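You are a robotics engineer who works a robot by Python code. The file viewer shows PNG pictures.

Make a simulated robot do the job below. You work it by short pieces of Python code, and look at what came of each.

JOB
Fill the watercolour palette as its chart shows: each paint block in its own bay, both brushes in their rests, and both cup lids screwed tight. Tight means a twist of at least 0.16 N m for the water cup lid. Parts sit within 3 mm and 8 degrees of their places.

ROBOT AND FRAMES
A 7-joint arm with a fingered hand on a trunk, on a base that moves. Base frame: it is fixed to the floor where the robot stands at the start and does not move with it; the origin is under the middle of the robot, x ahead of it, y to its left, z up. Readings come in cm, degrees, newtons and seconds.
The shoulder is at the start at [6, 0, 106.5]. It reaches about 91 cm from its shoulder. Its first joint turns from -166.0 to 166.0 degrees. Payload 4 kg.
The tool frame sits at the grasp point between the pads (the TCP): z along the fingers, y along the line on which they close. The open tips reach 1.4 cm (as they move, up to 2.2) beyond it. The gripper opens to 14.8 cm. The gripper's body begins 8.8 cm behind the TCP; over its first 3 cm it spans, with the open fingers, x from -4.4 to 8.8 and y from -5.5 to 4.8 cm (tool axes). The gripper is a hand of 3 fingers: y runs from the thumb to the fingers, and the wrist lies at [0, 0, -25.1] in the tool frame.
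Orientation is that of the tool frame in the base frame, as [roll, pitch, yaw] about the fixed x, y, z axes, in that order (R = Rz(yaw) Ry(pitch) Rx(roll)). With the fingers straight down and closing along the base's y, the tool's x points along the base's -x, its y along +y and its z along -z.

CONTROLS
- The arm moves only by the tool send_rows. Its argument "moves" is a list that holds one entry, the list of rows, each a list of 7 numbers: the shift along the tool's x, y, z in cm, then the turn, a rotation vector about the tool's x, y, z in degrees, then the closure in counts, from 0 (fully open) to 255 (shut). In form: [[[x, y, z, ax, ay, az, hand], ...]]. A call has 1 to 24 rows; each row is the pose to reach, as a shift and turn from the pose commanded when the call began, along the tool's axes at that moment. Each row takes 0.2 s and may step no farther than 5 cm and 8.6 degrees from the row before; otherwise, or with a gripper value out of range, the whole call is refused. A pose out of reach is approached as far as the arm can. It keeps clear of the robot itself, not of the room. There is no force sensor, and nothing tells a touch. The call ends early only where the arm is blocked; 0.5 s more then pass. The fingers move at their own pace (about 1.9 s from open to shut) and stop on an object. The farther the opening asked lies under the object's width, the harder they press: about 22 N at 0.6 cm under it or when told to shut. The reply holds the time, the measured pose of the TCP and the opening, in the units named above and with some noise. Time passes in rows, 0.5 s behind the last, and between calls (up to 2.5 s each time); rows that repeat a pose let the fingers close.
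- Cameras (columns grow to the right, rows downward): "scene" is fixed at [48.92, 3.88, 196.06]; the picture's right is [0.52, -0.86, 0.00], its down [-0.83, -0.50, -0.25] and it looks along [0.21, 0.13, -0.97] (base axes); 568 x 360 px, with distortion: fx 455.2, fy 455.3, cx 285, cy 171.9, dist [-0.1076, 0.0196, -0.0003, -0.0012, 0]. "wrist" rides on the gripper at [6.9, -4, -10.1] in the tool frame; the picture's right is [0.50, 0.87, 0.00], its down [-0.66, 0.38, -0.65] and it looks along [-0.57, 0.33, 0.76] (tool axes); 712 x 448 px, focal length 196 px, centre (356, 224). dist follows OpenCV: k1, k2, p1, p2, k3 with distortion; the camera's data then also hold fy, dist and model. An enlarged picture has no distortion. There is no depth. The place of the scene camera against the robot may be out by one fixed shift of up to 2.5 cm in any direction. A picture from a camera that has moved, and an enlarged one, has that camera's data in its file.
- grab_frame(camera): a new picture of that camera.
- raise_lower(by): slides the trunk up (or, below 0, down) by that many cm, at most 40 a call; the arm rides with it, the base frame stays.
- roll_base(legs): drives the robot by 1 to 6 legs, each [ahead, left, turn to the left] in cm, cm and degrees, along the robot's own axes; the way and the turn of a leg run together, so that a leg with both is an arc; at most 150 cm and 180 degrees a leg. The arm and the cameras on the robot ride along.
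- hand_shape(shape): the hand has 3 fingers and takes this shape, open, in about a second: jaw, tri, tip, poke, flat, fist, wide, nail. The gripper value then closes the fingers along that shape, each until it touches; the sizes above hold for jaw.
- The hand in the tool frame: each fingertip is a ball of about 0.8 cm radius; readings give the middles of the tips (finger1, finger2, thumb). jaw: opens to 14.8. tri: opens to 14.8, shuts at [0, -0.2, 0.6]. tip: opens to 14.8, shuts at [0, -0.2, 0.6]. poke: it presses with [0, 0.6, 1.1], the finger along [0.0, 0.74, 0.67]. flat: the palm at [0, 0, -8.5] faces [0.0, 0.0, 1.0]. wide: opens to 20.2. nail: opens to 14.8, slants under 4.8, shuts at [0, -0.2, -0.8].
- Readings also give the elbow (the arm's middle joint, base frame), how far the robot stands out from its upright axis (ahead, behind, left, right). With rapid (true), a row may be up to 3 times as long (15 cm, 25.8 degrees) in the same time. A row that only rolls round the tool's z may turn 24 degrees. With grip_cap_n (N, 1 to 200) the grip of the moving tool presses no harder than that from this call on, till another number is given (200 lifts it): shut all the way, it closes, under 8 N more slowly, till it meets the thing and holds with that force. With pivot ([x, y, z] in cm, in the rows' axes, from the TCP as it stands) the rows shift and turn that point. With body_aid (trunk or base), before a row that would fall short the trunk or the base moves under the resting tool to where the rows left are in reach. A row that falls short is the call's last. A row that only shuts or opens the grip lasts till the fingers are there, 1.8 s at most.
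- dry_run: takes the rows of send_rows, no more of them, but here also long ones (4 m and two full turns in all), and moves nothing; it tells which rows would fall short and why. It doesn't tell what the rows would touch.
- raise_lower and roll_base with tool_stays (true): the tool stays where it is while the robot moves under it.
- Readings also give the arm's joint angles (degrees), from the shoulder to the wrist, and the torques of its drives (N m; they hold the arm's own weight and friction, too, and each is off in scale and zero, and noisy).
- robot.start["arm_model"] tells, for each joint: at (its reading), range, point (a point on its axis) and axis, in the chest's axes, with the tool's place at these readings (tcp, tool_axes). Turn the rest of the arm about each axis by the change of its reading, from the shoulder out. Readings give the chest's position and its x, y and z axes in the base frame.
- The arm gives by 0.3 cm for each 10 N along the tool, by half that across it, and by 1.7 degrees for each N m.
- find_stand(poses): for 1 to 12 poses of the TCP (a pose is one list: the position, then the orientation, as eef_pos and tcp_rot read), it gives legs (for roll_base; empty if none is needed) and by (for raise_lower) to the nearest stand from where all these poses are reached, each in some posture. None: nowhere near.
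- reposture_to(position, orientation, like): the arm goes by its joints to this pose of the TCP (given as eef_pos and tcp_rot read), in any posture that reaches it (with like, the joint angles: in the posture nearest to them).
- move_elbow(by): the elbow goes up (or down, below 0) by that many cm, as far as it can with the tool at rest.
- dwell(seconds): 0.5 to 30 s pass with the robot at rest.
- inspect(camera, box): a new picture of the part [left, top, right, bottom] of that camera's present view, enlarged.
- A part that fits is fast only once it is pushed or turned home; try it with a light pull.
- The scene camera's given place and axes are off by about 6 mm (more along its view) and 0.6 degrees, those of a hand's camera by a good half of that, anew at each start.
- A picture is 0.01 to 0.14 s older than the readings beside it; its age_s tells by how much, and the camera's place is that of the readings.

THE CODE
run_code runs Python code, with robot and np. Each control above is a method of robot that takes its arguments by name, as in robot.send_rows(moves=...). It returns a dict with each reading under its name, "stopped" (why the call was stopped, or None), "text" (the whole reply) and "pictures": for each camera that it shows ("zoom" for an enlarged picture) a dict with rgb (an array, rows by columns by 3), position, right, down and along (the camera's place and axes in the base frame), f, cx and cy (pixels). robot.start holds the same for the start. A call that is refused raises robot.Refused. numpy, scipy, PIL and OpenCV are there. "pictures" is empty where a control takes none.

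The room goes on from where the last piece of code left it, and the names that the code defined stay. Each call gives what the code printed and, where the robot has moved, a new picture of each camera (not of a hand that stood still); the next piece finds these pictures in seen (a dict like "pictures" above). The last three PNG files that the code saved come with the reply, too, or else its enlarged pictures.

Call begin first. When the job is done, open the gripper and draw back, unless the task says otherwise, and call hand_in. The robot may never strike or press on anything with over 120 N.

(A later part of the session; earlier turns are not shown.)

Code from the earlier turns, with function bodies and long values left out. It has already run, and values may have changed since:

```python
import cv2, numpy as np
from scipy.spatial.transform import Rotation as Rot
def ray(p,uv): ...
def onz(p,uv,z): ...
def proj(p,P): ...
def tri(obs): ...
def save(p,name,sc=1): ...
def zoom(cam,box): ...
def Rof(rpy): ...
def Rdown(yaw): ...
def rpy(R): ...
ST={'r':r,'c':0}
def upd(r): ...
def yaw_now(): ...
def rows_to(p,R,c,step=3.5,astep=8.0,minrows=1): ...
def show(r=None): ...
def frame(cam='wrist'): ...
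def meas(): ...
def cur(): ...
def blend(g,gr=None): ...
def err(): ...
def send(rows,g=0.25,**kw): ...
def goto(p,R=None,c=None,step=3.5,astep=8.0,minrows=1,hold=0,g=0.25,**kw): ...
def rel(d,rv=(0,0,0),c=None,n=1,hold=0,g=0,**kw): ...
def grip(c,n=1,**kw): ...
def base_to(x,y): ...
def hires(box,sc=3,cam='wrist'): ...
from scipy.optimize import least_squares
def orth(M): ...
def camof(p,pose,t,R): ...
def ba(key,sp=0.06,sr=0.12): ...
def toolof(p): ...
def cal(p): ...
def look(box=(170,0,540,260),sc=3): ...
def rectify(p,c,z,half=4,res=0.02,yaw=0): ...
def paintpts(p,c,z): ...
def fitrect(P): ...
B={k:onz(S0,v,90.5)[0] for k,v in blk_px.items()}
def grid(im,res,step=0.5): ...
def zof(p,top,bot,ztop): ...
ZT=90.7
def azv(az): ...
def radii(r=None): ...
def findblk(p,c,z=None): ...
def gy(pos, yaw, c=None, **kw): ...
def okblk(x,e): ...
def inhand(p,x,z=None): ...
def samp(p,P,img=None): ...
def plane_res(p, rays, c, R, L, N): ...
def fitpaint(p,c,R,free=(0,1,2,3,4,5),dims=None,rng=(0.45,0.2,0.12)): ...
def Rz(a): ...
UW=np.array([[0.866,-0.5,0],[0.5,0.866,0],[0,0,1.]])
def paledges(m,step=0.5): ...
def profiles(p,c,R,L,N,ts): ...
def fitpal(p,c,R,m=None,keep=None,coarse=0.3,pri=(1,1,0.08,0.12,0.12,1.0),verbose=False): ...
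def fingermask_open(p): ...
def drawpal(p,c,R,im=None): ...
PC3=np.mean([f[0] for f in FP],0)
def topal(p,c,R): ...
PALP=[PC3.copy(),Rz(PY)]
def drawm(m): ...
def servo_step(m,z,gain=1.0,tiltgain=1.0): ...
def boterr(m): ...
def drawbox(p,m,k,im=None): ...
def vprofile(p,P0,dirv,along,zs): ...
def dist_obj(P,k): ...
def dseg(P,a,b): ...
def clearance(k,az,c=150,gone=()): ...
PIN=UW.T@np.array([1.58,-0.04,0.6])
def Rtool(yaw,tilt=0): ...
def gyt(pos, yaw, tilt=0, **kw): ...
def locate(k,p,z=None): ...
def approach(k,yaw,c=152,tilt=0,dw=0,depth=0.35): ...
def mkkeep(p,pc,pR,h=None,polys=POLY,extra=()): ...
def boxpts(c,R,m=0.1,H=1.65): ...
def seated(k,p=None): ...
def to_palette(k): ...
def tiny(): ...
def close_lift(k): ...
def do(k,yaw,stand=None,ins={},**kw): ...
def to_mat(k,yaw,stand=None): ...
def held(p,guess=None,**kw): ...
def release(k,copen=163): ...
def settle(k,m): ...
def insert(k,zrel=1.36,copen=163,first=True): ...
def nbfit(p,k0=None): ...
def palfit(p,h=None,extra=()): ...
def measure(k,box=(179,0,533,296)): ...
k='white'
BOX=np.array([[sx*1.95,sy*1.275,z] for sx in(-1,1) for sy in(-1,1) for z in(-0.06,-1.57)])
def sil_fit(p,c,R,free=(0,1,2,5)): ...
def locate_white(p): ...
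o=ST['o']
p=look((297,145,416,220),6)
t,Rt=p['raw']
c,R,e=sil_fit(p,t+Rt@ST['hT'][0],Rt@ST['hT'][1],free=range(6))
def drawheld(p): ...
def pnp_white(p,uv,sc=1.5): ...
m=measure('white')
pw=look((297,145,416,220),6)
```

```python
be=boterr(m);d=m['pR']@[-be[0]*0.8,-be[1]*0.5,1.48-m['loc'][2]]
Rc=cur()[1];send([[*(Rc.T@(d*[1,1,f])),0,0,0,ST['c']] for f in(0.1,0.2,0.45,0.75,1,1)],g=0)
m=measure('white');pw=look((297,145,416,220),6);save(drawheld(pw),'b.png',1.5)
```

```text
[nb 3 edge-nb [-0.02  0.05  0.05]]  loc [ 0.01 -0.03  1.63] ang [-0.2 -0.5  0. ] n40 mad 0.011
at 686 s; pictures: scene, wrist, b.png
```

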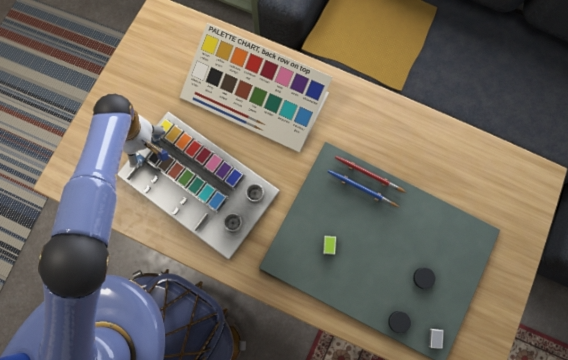

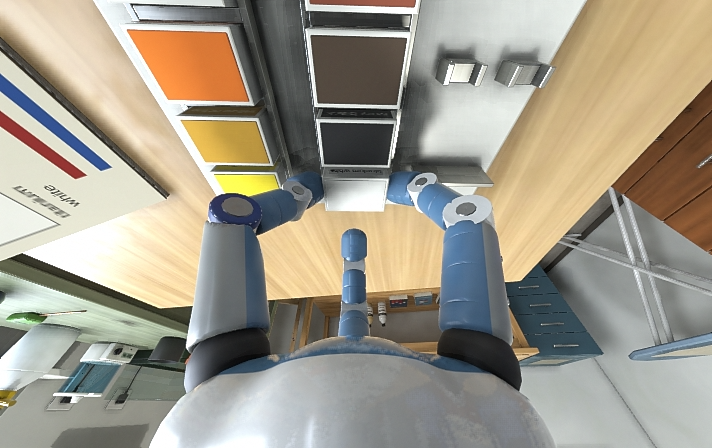

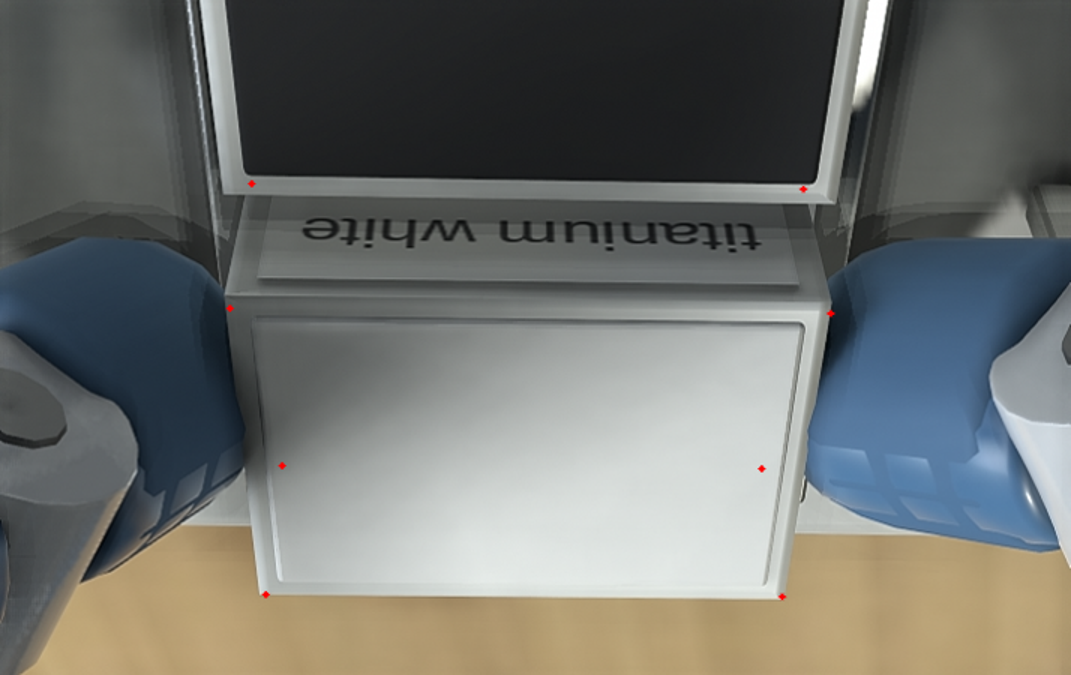

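```python
rel(m['pR']@[0,0.06,-0.15],hold=1);release('white',167);ST['blind']=False
gyt((57,42,98),-30,0,c=60,hold=3)
q=look((179,0,533,224),3);save(q,'a.png')
```

```text
at 694 s; pictures: scene, wrist, a.png
```

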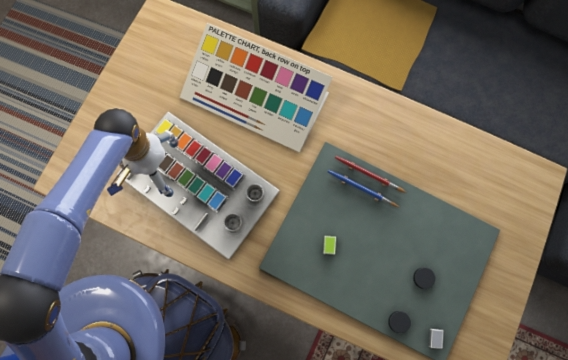

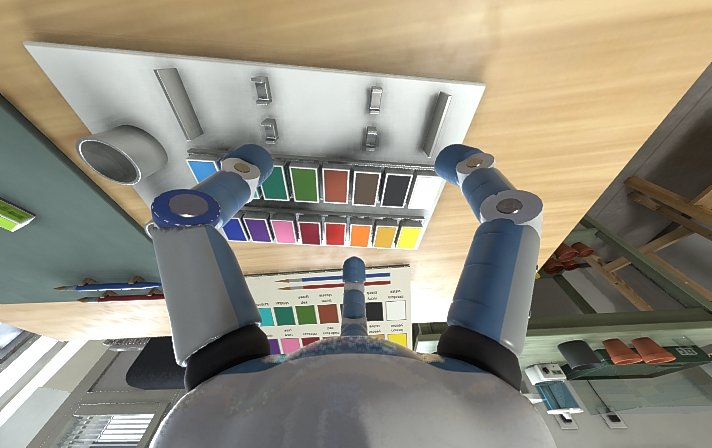

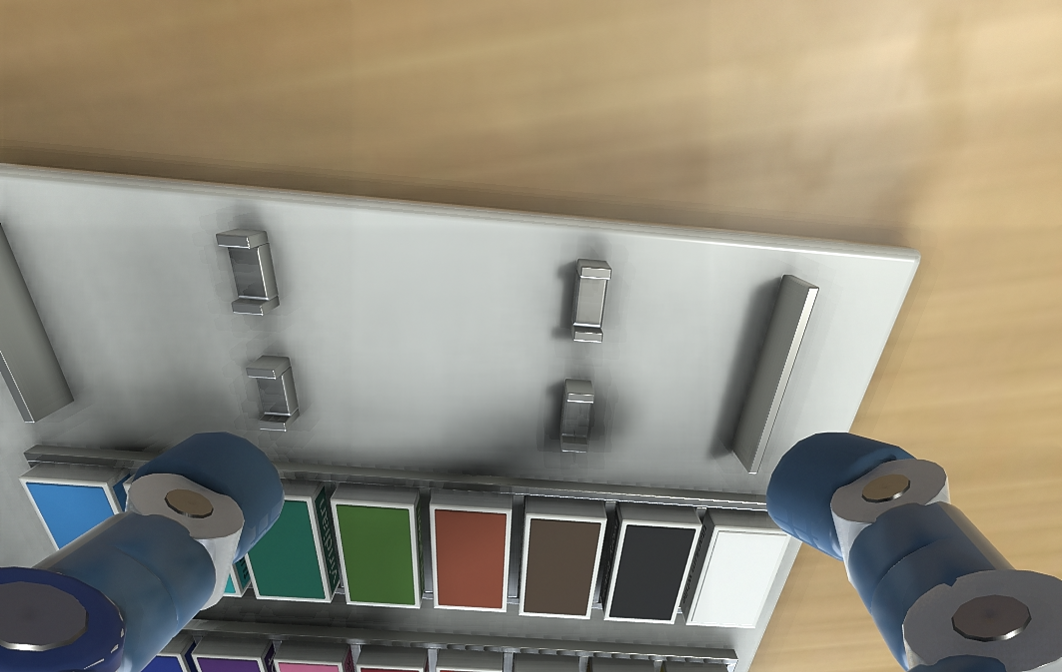

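```python
def palview(box=(150,0,562,240),sc=3,polys=None):
    p=look(box,sc);PALP[0]=PC3+[0.05,0.05,-0.15]
    c0,nn=nbfit(p)
    if nn==0: c0=PALP[0]
    pc,pR,d=fitpal(p,c0,PALP[1],keep=mkkeep(p,c0,PALP[1],None,polys=polys or POLYO),coarse=0 if nn else 0.4,pri=(0.08,0.08,0.08,0.12,0.12,1.0))
    print('nb',nn,np.round(pc-c0,2),np.round(pc-PC3,2),len(d['r']),round(float(np.median(abs(d['r']))),3),round(rpy(pR)[2],2))
    p['pal']=(pc,pR);return p
POLYO=[[(165,120),(250,120),(250,240),(272,340),(165,360)],[(458,120),(540,120),(540,360),(436,340),(458,240)],[(336,260),(374,260),(374,345),(336,345)],[(140,448),(185,360),(300,330),(410,330),(525,360),(570,448)]]
RV=[]
for pos,yw in[((56,39,97.5),-34.3),((53,41,97.5),55.7),((53,36,97.5),-124.3)]:
    gyt(pos,yw,0,c=0,hold=4);RV.append(palview())
for i,n in enumerate('abc'): save(RV[i],n+'.png')
```

```text
nb 3 [ 0.02 -0.09  0.02] [-0.17  0.08 -0.06] 66 0.018 -4.3
nb 3 [ 0.06 -0.05  0.  ] [-0.17  0.   -0.15] 86 0.019 -4.25
nb 4 [0.04 0.01 0.  ] [-0.1   0.21 -0.11] 75 0.015 -4.25
at 705 s; pictures: scene, wrist, a.png, b.png, c.png
```

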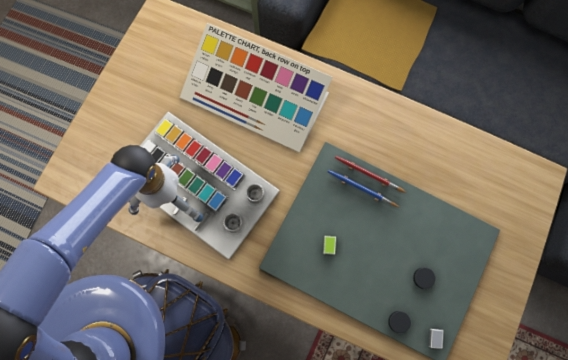

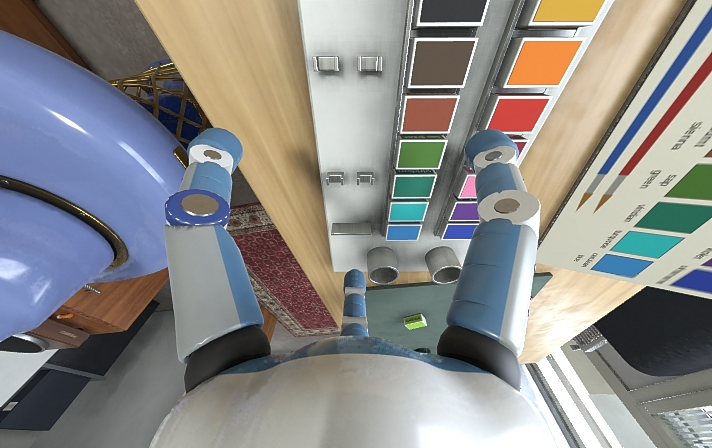

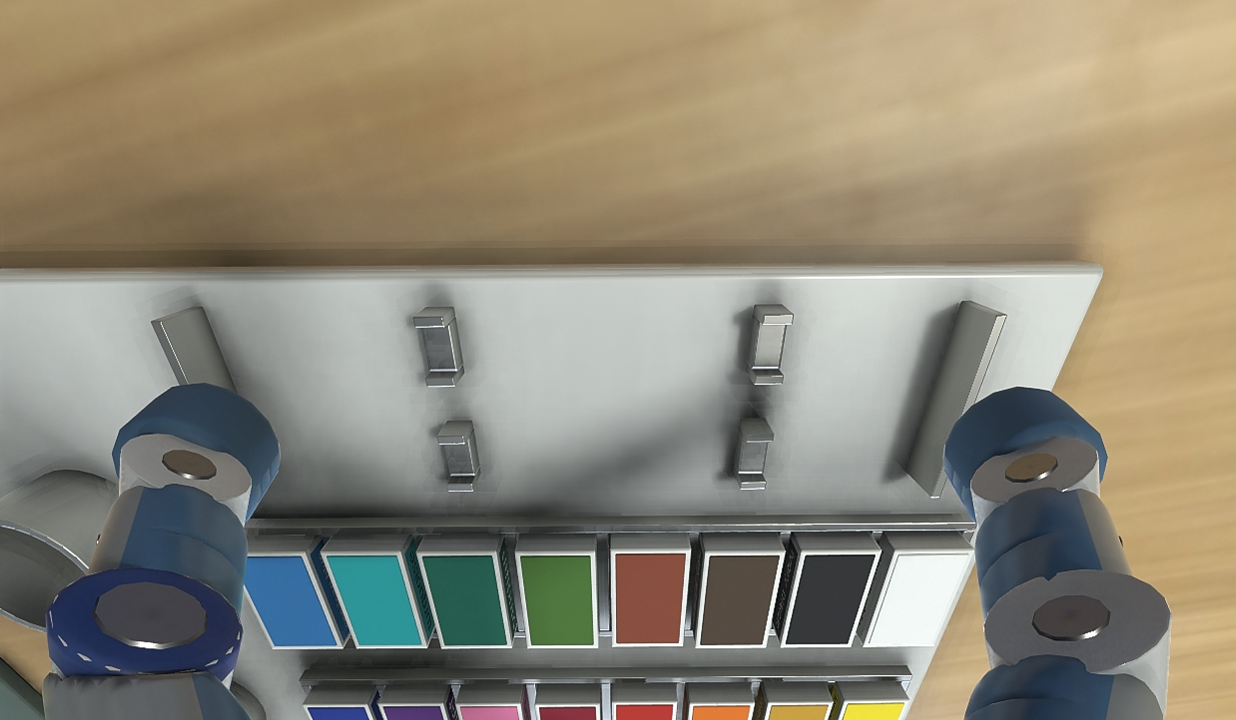

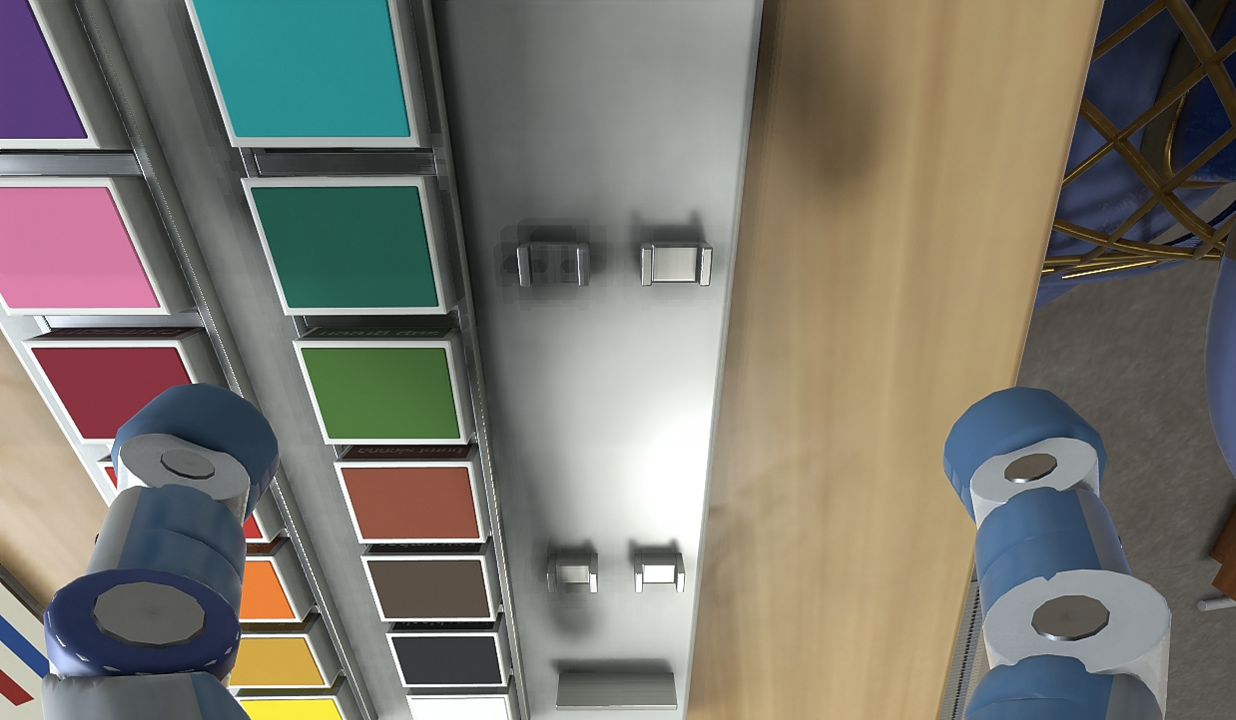

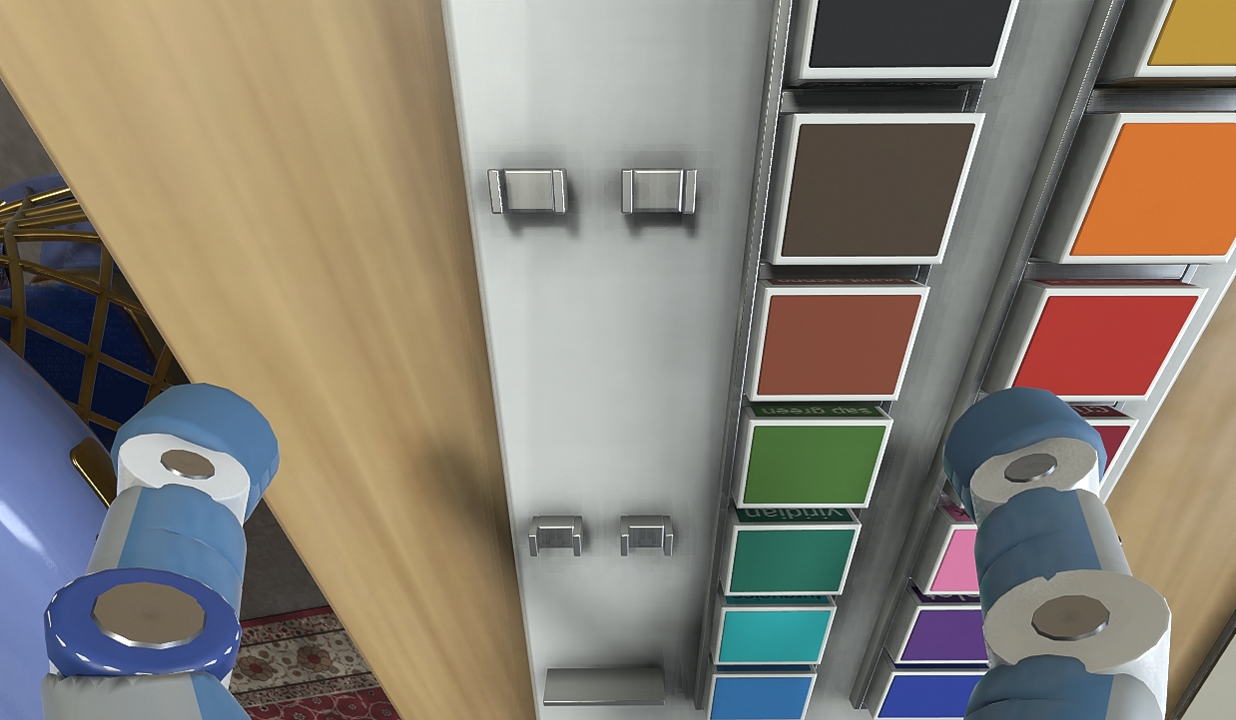

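```python
RL=[topal(q,*q['pal']) for q in RV]
pts=dict(RBf=[(461,487),(522,273),(668,549)],RBn=[(453,438),(583,273),(624,549)],RFf=[(441,381),(646,273),(578,549)],RFn=[(431,322),(706,273),(533,549)],
LBf=[(752,485),(551,584),(692,191)],LBn=[(757,437),(594,584),(627,191)],LFf=[(767,379),(639,584),(560,191)],LFn=[(775,319),(682,584),(494,191)],
sadLB=[(752,456),(573,573),(657,189)],sadLF=[(768,345),(659,573),(529,189)],sadRF=[(443,349),(674,265),(556,535)],stopLn=[(1000,316),(678,707),None],stopLf=[(935,496),(557,707),None],stopRn=[(157,322),None,(543,702)])
for k,o in pts.items():
    X,e=tri([(RL[i],uv) for i,uv in enumerate(o) if uv]);print(k,X,np.round(e,2))
gyt((58,36,101),-60,0);base_to(13.3,0)
BV=[]
for pos,yw in[((79,-1,98),-25.5-180),((77,-1,98),-25.5)]:
    gyt((72,0,100),yw,0);gyt(pos,yw,0,c=0,hold=2);BV.append(look((119,20,593,240),3))
save(BV[0],'a.png');save(BV[1],'b.png');show()
```

```text
RBf [-7.327 -4.154  1.146] [0.12 0.05 0.09]
RBn [-8.733 -4.144  1.126] [0.13 0.03 0.11]
RFf [-10.199  -4.154   1.123] [0.11 0.01 0.1 ]
RFn [-11.589  -4.134   1.163] [0.11 0.02 0.09]
LBf [-7.274  4.514  0.898] [0.04 0.01 0.05]
LBn [-8.703  4.486  0.933] [0.03 0.03 0.03]
LFf [-10.198   4.506   0.92 ] [0.03 0.03 0.05]
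LFn [-11.62    4.486   0.977] [0.03 0.03 0.03]
sadLB [-7.969  4.512  0.284] [0.04 0.03 0.01]
sadLF [-10.907   4.52    0.277] [0.02 0.02 0.01]
sadRF [-10.882  -4.165   0.297] [0.09 0.06 0.04]
stopLn [-11.783   9.646   1.597] [0.03 0.03]
stopLf [-7.148  9.818  1.36 ] [0. 0.]
stopRn [-11.741 -10.429   1.646] [0.01 0.01]
pos [77.0, -1.23, 97.89] rot [-179.9, 0.1, 154.4] yaw -25.5 open 14.6 tips [[7.05, 4.12, 0.63], [-7.1, 4.1, 0.47], [-0.04, -8.21, 0.54]] q [9.9, 44.5, 18.8, 62.9, -13.7, 74.6, -57.7] base [13.11, -0.18, -0.7]
at 722 s; pictures: scene, wrist, a.png, b.png
```

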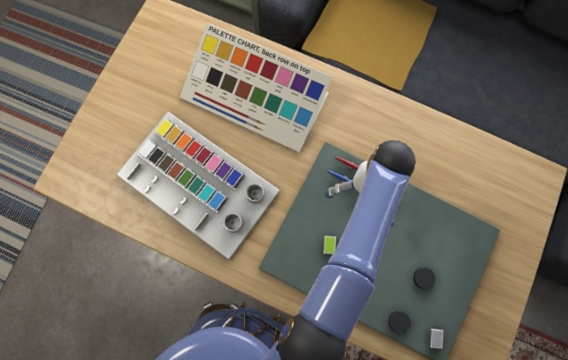

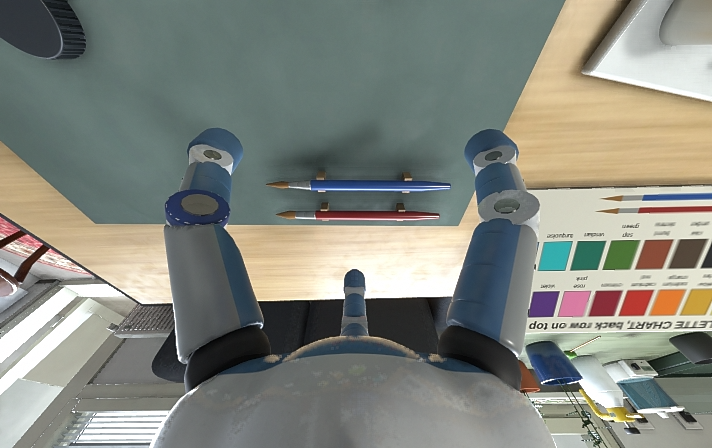

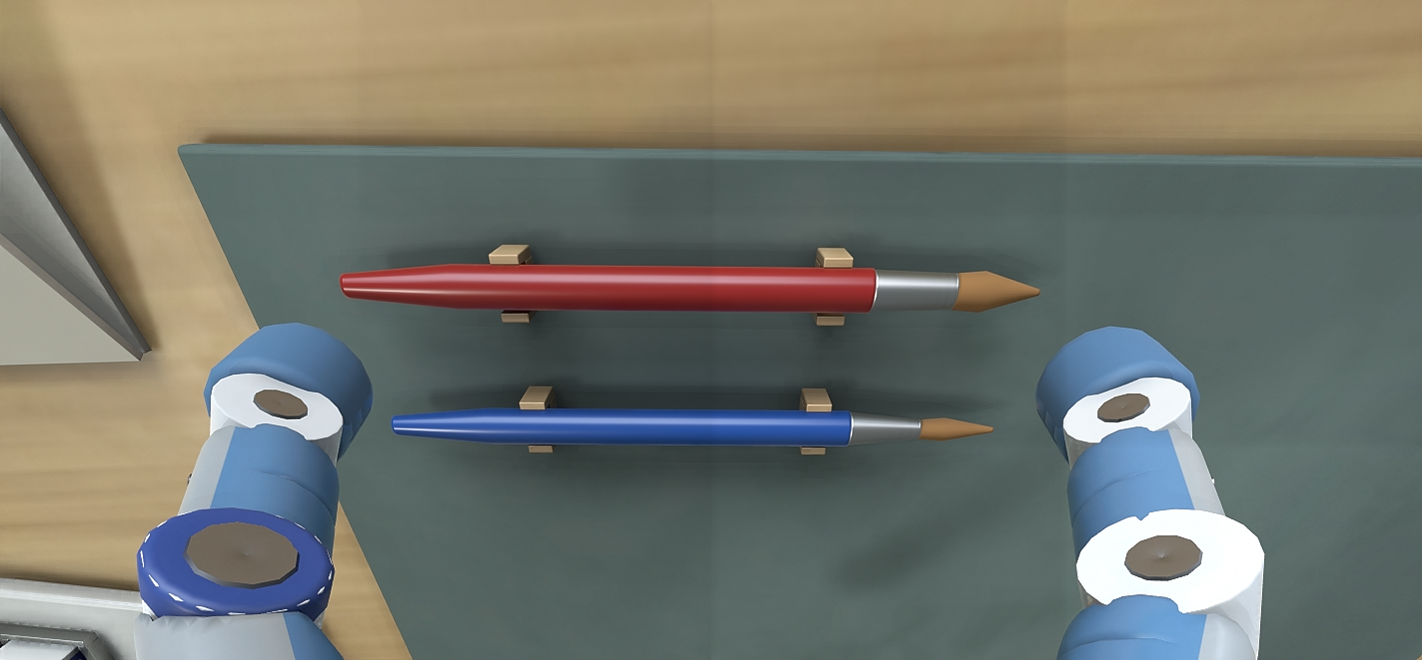

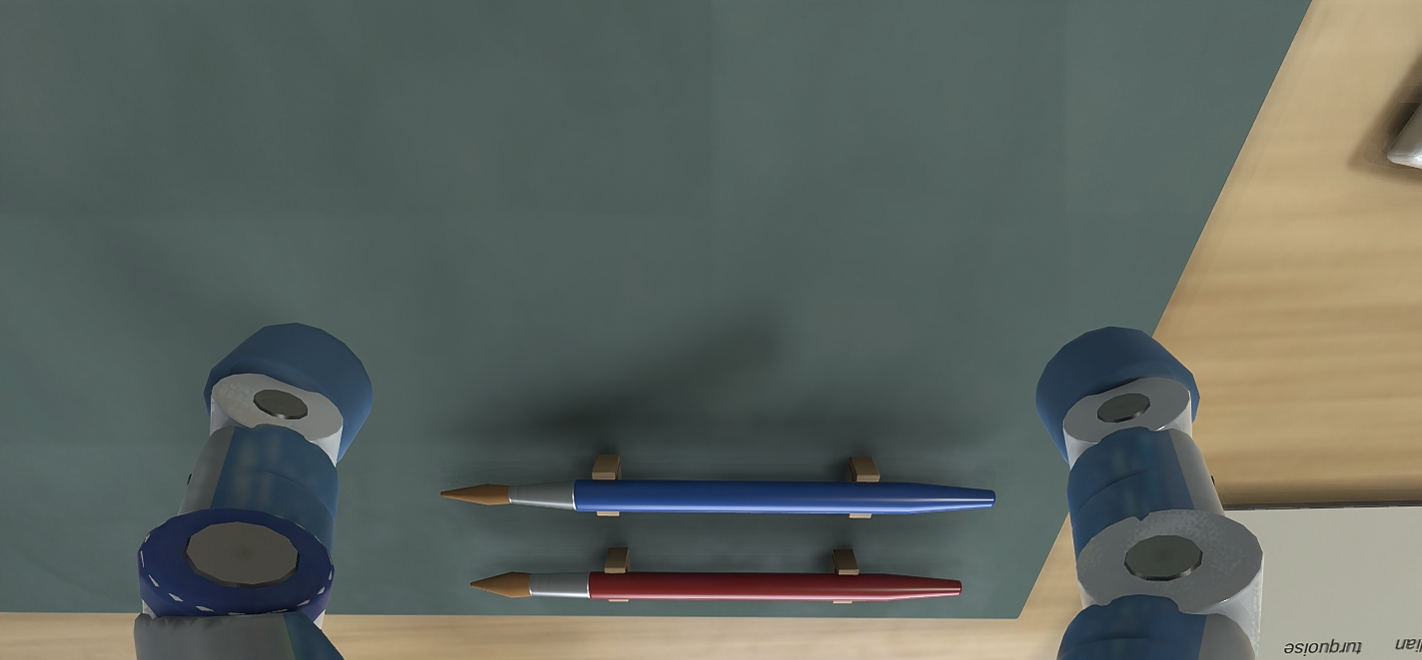

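```python
bp=dict(rend=[(341,285),(962,588)],rtip=[(1041,292),(470,584)],rj=[(875,289),(589,585)],bend=[(392,425),(996,498)],btip=[(994,429),(440,493)],bj=[(851,428),(576,495)],
rsLf=[(508,259),(843,600)],rsRf=[(835,261),(618,598)],rsLn=[(516,318),(846,571)],rsRn=[(831,321),(616,569)],bsLf=[(535,405),(861,515)],bsRf=[(817,407),(608,513)],bsLn=[(540,449),(865,479)],bsRn=[(813,451),(605,476)])
BP={}
for k,o in bp.items():
    X,e=tri([(BV[i],uv) for i,uv in enumerate(o)]);BP[k]=X;print(k,X,np.round(e,2))
for c in'rb':
    d=BP[c+'tip']-BP[c+'end'];L=np.linalg.norm(d);d/=L
    print(c,'len',L,'junction',(BP[c+'j']-BP[c+'end'])@d,'stands',[round(float((BP[c+s]-BP[c+'end'])@d),2) for s in('sLf','sLn','sRf','sRn')])
print(np.linalg.norm(onz(BV[0],(700,267),90.3)-onz(BV[0],(700,311),90.3))*np.cos(np.radians(14)),np.linalg.norm(onz(BV[0],(700,409),90.3)-onz(BV[0],(700,445),90.3))*np.cos(np.radians(25)))
```

```text
rend [82.466  9.24  90.224] [0.01 0.01]
rtip [83.683 -9.761 90.248] [0.01 0.01]
rj [83.418 -5.217 90.212] [0.01 0.01]
bend [78.511  8.994 90.199] [0. 0.]
btip [ 79.758 -10.035  90.213] [0. 0.]
bj [79.476 -5.447 90.239] [0.03 0.03]
rsLf [83.408  4.7   90.217] [0.05 0.05]
rsRf [83.996 -4.055 90.188] [0.05 0.05]
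rsLn [81.981  4.586 90.243] [0.04 0.04]
rsRn [82.538 -4.165 90.248] [0.03 0.03]
bsLf [79.499  4.45  90.251] [0.05 0.05]
bsRf [80.078 -4.308 90.267] [0.04 0.04]
bsLn [78.092  4.338 90.303] [0.06 0.06]
bsRn [78.642 -4.401 90.296] [0.01 0.01]
r len 19.04021805648697 junction 14.487579732058087 stands [4.59, 4.61, 13.37, 13.38]
b len 19.069900322642738 junction 14.473296121692025 stands [4.6, 4.62, 13.38, 13.37]
1.0419338971494192 1.0730796447149935
at 722 s; pictures: none, as the robot has not moved
```

```python
def bscore(I,col):
    I=I.astype(float);r,g,b=I[...,0],I[...,1],I[...,2]
    return (r-np.maximum(g,b))/(r+25) if col=='r' else (b-g)/(b+25)
def brush_fit(p,col,E,d,z,thr=0.33,ss=np.arange(3.4,14.2,0.3)):
    E=np.array([E[0],E[1],z]);d=np.array([d[0],d[1],0]);d/=np.linalg.norm(d)
    for it in range(2):
        n=np.array([-d[1],d[0],0]);ts=np.arange(-1.5,1.5,0.01)
        I,ok=samp(p,E+ss[:,None,None]*d+ts[None,:,None]*n);S=bscore(I,col);pts=[]
        for i,s in enumerate(ss):
            if not ok[i].all(): continue
            m=cv2.morphologyEx((S[i]>thr).astype(np.uint8)[None],cv2.MORPH_CLOSE,np.ones((1,35)))[0]
            j=np.flatnonzero(m)
            if len(j)<60 or j[-1]-j[0]+1!=len(j) or j[0]<3 or j[-1]>len(ts)-4: continue
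            v=p['position']-(E+s*d);ct=abs(v[2])/np.hypot(v@n,v[2])
            pts.append((s,(ts[j[0]]+ts[j[-1]])/2,(ts[j[-1]]-ts[j[0]])*ct))
        pts=np.array(pts);w=np.percentile(pts[:,2],70);pts=pts[abs(pts[:,2]-w)<0.06]
        k=least_squares(lambda k:k[0]+k[1]*pts[:,0]-pts[:,1],[np.median(pts[:,1]),0],loss='cauchy',f_scale=0.02).x
        E=E+n*k[0];d=d+n*k[1];d/=np.linalg.norm(d)
    n=np.array([-d[1],d[0],0]);s2=np.arange(-1.2,1.2,0.01)
    I,ok=samp(p,E+np.linspace(-0.15,0.15,7)[:,None,None]*n+s2[None,:,None]*d);S=bscore(I,col).max(0)
    se=s2[np.argmax(S>thr)] if ok.all() else np.nan
    v=p['position']-E;se=se+0.28*abs(v@d)/abs(v[2])*0.9
    if np.isfinite(se): E=E+d*se
    print(f'  brush {col} end {np.round(E,2)} dir {np.degrees(np.arctan2(d[1],d[0])):.2f} n{len(pts)} s{pts[0,0]:.1f}-{pts[-1,0]:.1f} w{w:.2f} endshift {se:.2f}')
    return E,d
BR={c:(BP[c+'end'],(BP[c+'tip']-BP[c+'end'])/19.05) for c in'rb'}
ZB=90.22
for c in'rb': brush_fit(BV[0],c,*BR[c],ZB)
def bpose(E,d,off=0.5):
    n=np.array([-d[1],d[0],0]) # points away from the robot
    return E+9.0*d+off*n+[0,0,0.55],np.degrees(np.arctan2(n[1],n[0]))-90
T,yw=bpose(*BR['r']);print(T,yw)
gyt((72,0,100),yw,0,c=198);upd(robot.raise_lower(by=6));blend(1,0.3);base_to(14.2,0)
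p0,R0=cur();print(robot.dry_run(moves=[[[*(R0.T@(T+[0,0,6]-p0)),0,0,0,198],[*(R0.T@(T-p0)),0,0,0,198]]])['text'])
gyt(T+[0,0,4],yw,0,hold=3);show()
p=look((238,0,594,260),3);brush_fit(p,'r',*BR['r'],ZB);save(p,'a.png')
```

```text
brush r end [82.47  9.13 90.22] dir -86.33 n34 s3.4-13.9 w1.04 endshift 0.11
  brush b end [78.55  8.87 90.22] dir -86.33 n32 s3.4-13.9 w0.99 endshift 0.13
[83.539  0.295 90.785] -86.33351399503246
every row is in reach
fingertips at the last pose, as now bent (base frame): [[84.7, 2.5, 90.1], [84.9, -1.7, 90.1], [81.1, 0.1, 90.1]]
pos [83.85, 0.31, 94.72] rot [179.8, -0.1, 93.8] yaw -86.3 open 3.12 tips [[2.1, 1.13, 0.53], [-2.1, 1.17, 0.59], [-0.06, -2.53, 0.61]] q [1.6, 62.4, 7.4, 43.5, -6.7, 74.2, -0.9] base [14.13, -0.55, -0.9]
  brush r end [82.44  9.23 90.22] dir -86.16 n27 s3.4-13.9 w1.02 endshift 0.01
at 728 s; pictures: scene, wrist, a.png
```

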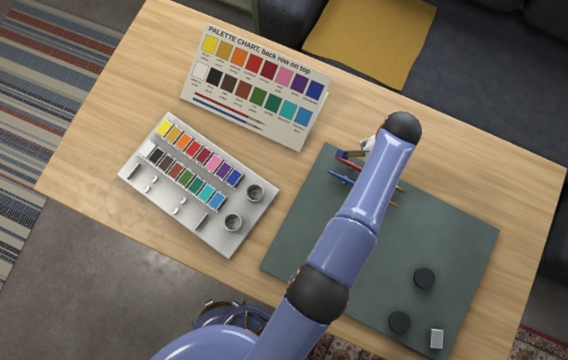

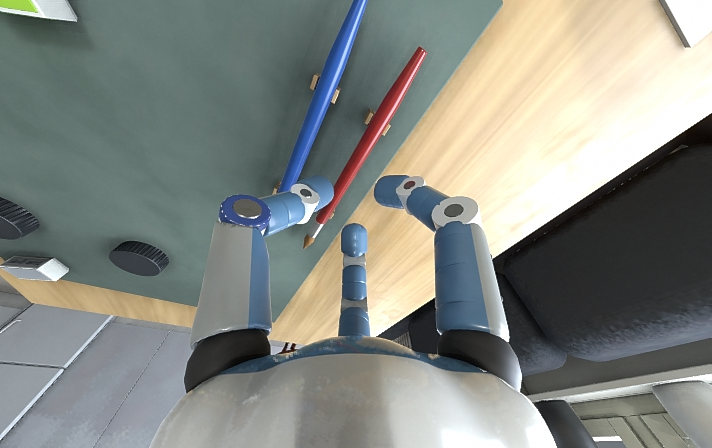

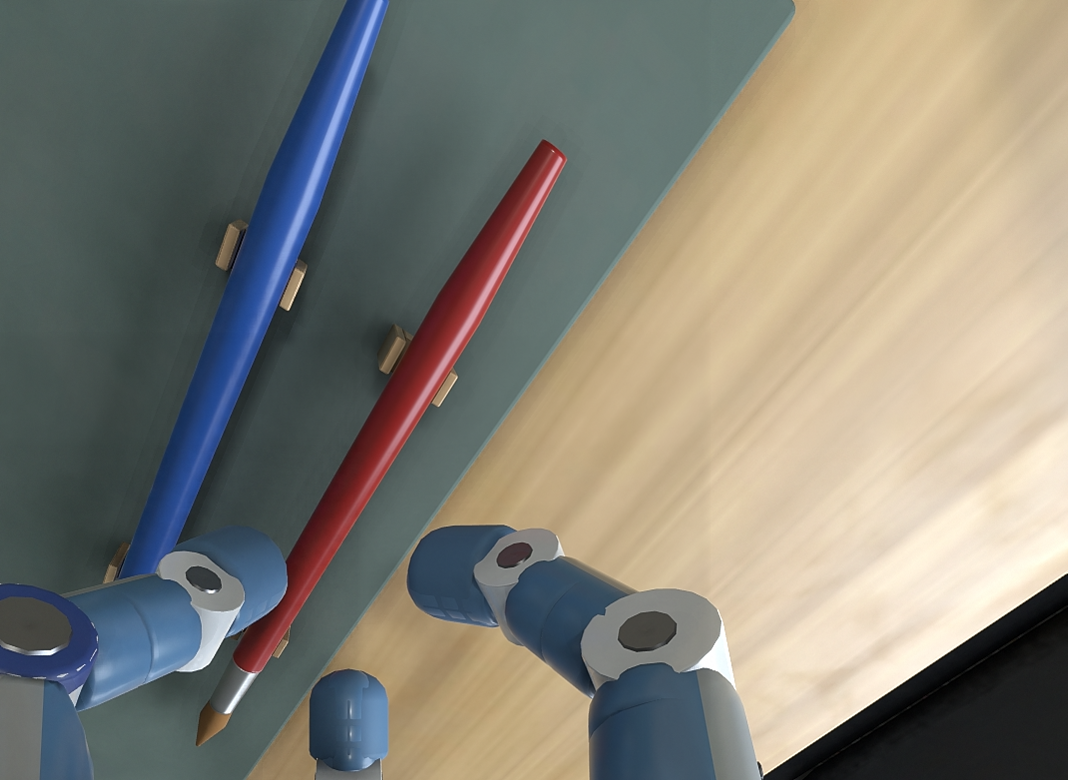

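```python
def brush_pick(c):
    for dz in(2.0,0):
        p=look((238,0,594,260),3);E,d=brush_fit(p,c,*BR[c],ZB);assert np.linalg.norm(E-BR[c][0])<0.8;BR[c]=(E,d)
        T,yw=bpose(E,d);t,Rt=p['raw'];dy=yw-np.degrees(np.arctan2(-Rt[0,1],Rt[1,1]))
        rel(T+[0,0,dz]-t,(0,0,dy if abs(dy)>0.4 else 0),n=3,hold=1)
    p=look((238,0,594,260),3);E,d=brush_fit(p,c,*BR[c],ZB);t,Rt=p['raw'];print('  in tool: end',Rt.T@(E-t),'dir',Rt.T@d)
    o=Rt.T@(E+9*d-t)-[0,-0.45,0.55]
    if abs(o[1:]).max()>0.12: rel(Rt@(o*[0,1,1]),hold=1)
    grip(214,2,grip_cap_n=10);grip(232,4);print(radii())
    p0=look((238,0,594,260),3);E,d=brush_fit(p0,c,*BR[c],ZB);t,Rt=p0['raw'];print('  in tool: end',Rt.T@(E-t),'dir',Rt.T@d)
    ST['bT']=(Rt.T@(E-t),Rt.T@d)
    rel((0,0,2),n=4,hold=1);p=look((238,0,594,260),3);print(radii());t,Rt=p['raw']
    E=t+Rt@ST['bT'][0];E,d=brush_fit(p,c,E,Rt@ST['bT'][1],E[2]);print('  in tool: end',Rt.T@(E-t),'dir',Rt.T@d)
    return p0,p
p0,p=brush_pick('r');save(np.hstack([p0['rgb'][:,100:800],p['rgb'][:,100:800]]),'a.png')
```

```text
brush r end [82.44  9.23 90.22] dir -86.16 n28 s3.4-13.9 w1.01 endshift 0.01
  brush r end [82.48  9.13 90.22] dir -86.15 n27 s3.4-13.3 w1.00 endshift 0.11
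  brush r end [82.34  9.13 90.22] dir -86.07 n23 s3.4-11.5 w0.99 endshift -0.02
  in tool: end [ 8.915 -0.448  0.674] dir [-1.     0.003 -0.001]
(array([0.92, 0.84, 1.46]), array([0.17, 0.27, 0.47]))
  brush r end [82.27  9.32 90.22] dir -85.90 n14 s3.4-13.0 w1.00 endshift -0.21
  in tool: end [ 8.929 -0.527  0.762] dir [-1.     0.004 -0.002]
(array([0.92, 0.84, 1.37]), array([0.17, 0.27, 0.53]))
  brush r end [82.23  9.16 92.15] dir -85.94 n14 s3.4-7.3 w1.00 endshift 0.00
  in tool: end [ 8.926 -0.527  0.762] dir [-1.     0.004 -0.   ]
at 734 s; pictures: scene, wrist, a.png
```

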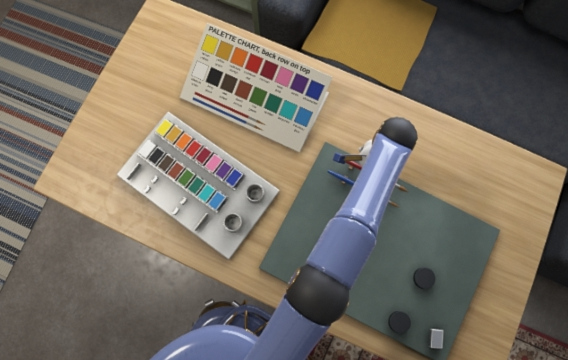

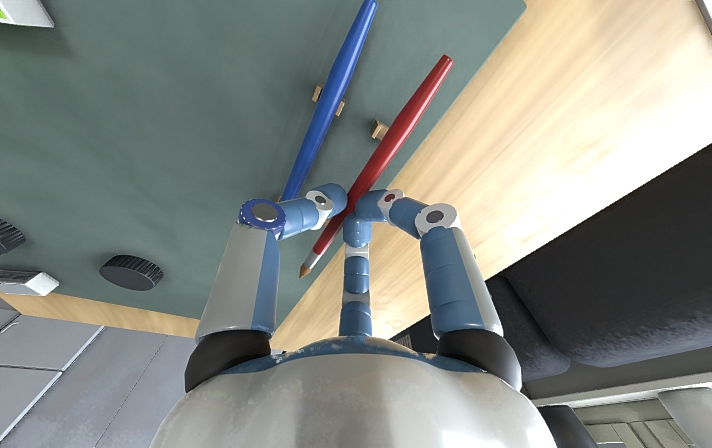

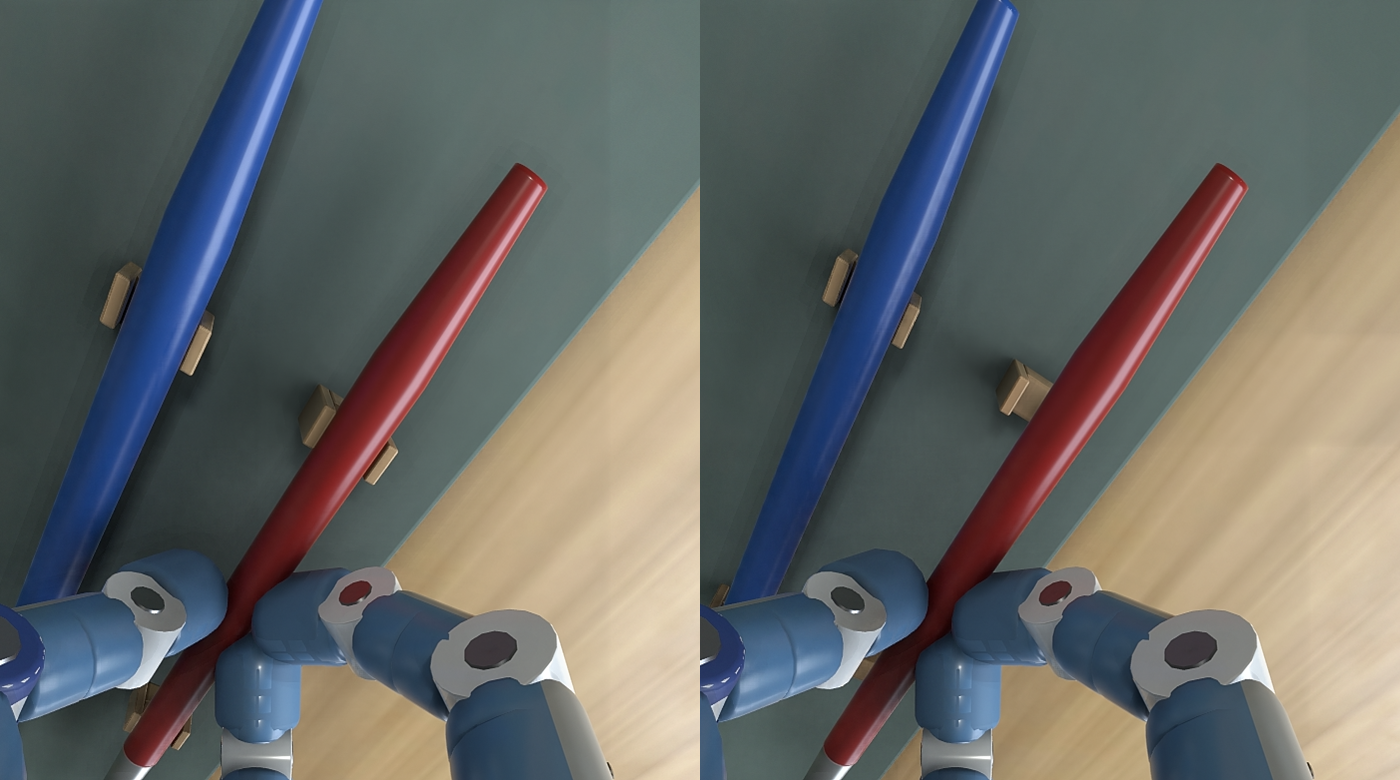

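```python
for i in range(3):
    upd(robot.dwell(seconds=2));print(ST['r']['fingertips'],ST['r']['opening'])
p=look((238,0,594,260),3);t,Rt=p['raw'];E=t+Rt@ST['bT'][0];E,d=brush_fit(p,'r',E,Rt@ST['bT'][1],E[2]);print('  in tool: end',Rt.T@(E-t),'dir',Rt.T@d)
save(look((290,170,409,290),6),'a.png')
```

```text
[[0.7, 0.59, 0.17], [-0.56, 0.62, 0.27], [-0.03, -1.37, 0.53]] 1.58
[[0.7, 0.59, 0.17], [-0.56, 0.62, 0.27], [-0.03, -1.37, 0.53]] 1.58
[[0.7, 0.59, 0.17], [-0.56, 0.62, 0.27], [-0.03, -1.37, 0.53]] 1.58
  brush r end [82.27  9.17 92.12] dir -86.31 n14 s3.4-7.3 w1.01 endshift 0.00
  in tool: end [ 8.926 -0.491  0.762] dir [-1.    -0.002 -0.   ]
at 740 s; pictures: scene, wrist, a.png
```

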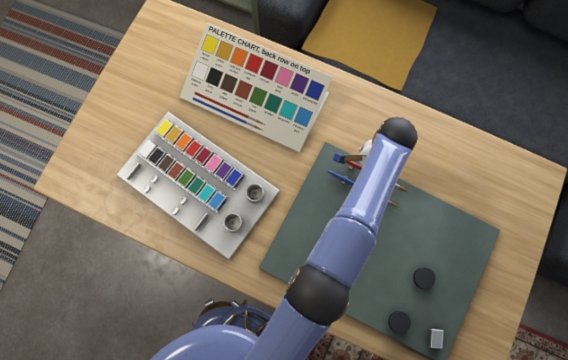

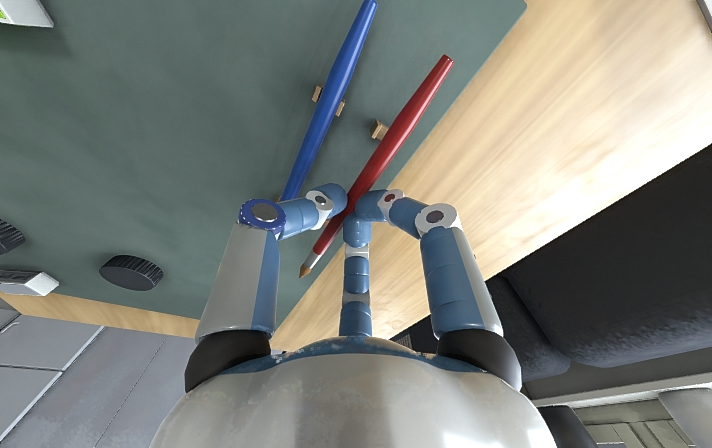

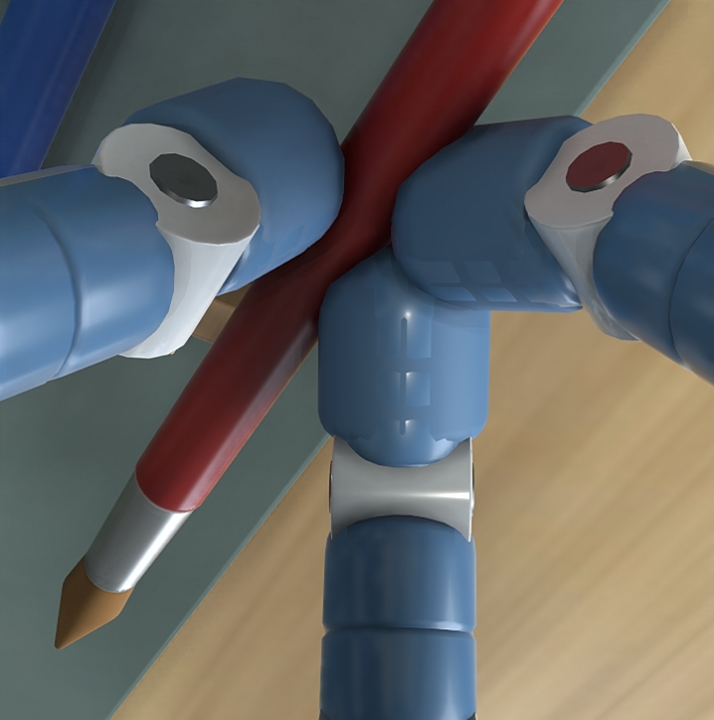

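```python
rel((0,0,-2),n=5,hold=1);grip(202,3);rel((0,0,-0.42),hold=1)
p=look((238,0,594,260),3);E,d=brush_fit(p,'r',*BR['r'],ZB);t,Rt=p['raw'];print('  in tool: end',Rt.T@(E-t),'dir',Rt.T@d,radii())
def brush_close(c):
    grip(214,2,grip_cap_n=8);grip(229,4);print(ST['r']['fingertips'])
    p0=look((238,0,594,260),3);E,d=brush_fit(p0,c,*BR[c],ZB);t,Rt=p0['raw'];print('  in tool: end',Rt.T@(E-t),'dir',Rt.T@d)
    ST['bT']=(Rt.T@(E-t),Rt.T@d)
    rel((0,0,2),n=4,hold=3);p=look((238,0,594,260),3);print(ST['r']['fingertips']);t,Rt=p['raw']
    E=t+Rt@ST['bT'][0];E,d=brush_fit(p,c,E,Rt@ST['bT'][1],E[2]);print('  in tool: end',Rt.T@(E-t),'dir',Rt.T@d)
    return p0,p
p0,p=brush_close('r');save(look((290,170,409,290),6),'a.png')
```

```text
brush r end [82.33  9.16 90.22] dir -86.12 n22 s3.4-13.0 w0.99 endshift -0.04
  in tool: end [ 8.966 -0.497  0.19 ] dir [-1.     0.002 -0.003] (array([2.35, 2.41, 2.4 ]), array([0.62, 0.58, 0.56]))
[[0.79, 0.36, 0.26], [-0.72, 0.38, 0.3], [0.02, -1.06, 0.43]]
  brush r end [84.22  9.58 90.22] dir -94.61 n11 s4.3-7.9 w1.17 endshift -0.36
  in tool: end [9.26  1.421 0.197] dir [-0.989 -0.146 -0.004]
[[1.17, 0.7, 0.39], [-1.05, 0.6, 0.56], [-0.03, -1.35, 0.52]]
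  brush r end [86.26  8.81 92.23] dir -109.26 n5 s3.4-6.7 w1.21 endshift 0.58
  in tool: end [8.305 3.405 0.206] dir [-0.92  -0.392 -0.003]
at 748 s; pictures: scene, wrist, a.png
```

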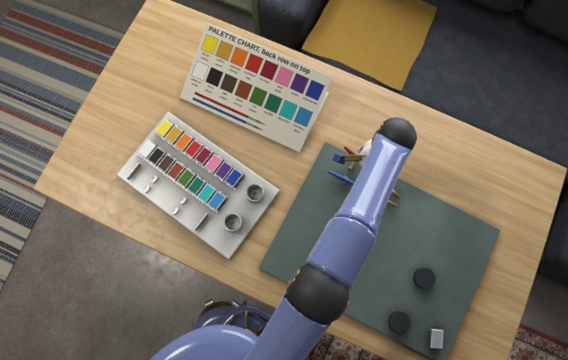

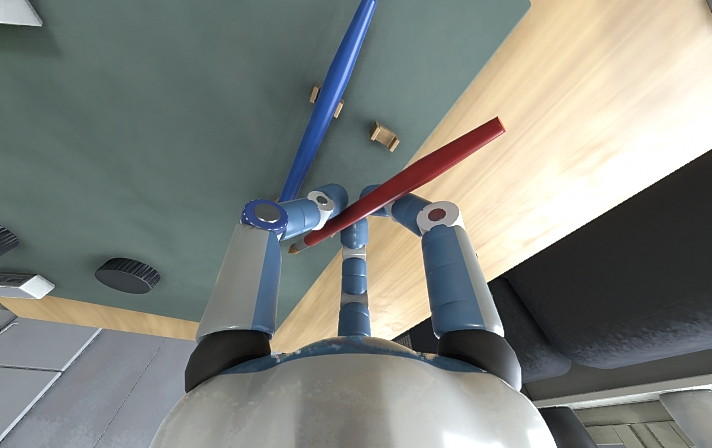

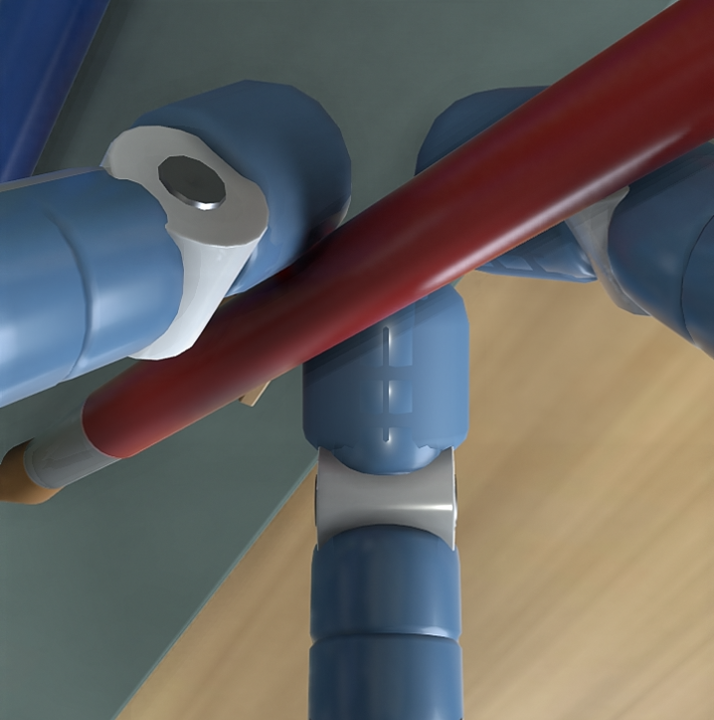

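```python
p=look((270,90,540,280),4);save(p,'a.png')
s=zoom('scene',[320,135,420,225]);save(s,'b.png',1.5);show()
```

```text
pos [83.38, 0.41, 92.35] rot [179.7, -0.1, 93.8] yaw -86.3 open 1.43 tips [[1.17, 0.7, 0.39], [-1.05, 0.6, 0.56], [-0.03, -1.35, 0.52]] q [1.6, 62.3, 7.1, 47.6, -6.5, 70.2, -0.7] base [14.13, -0.55, -0.9]
at 748 s; pictures: a.png, b.png
```

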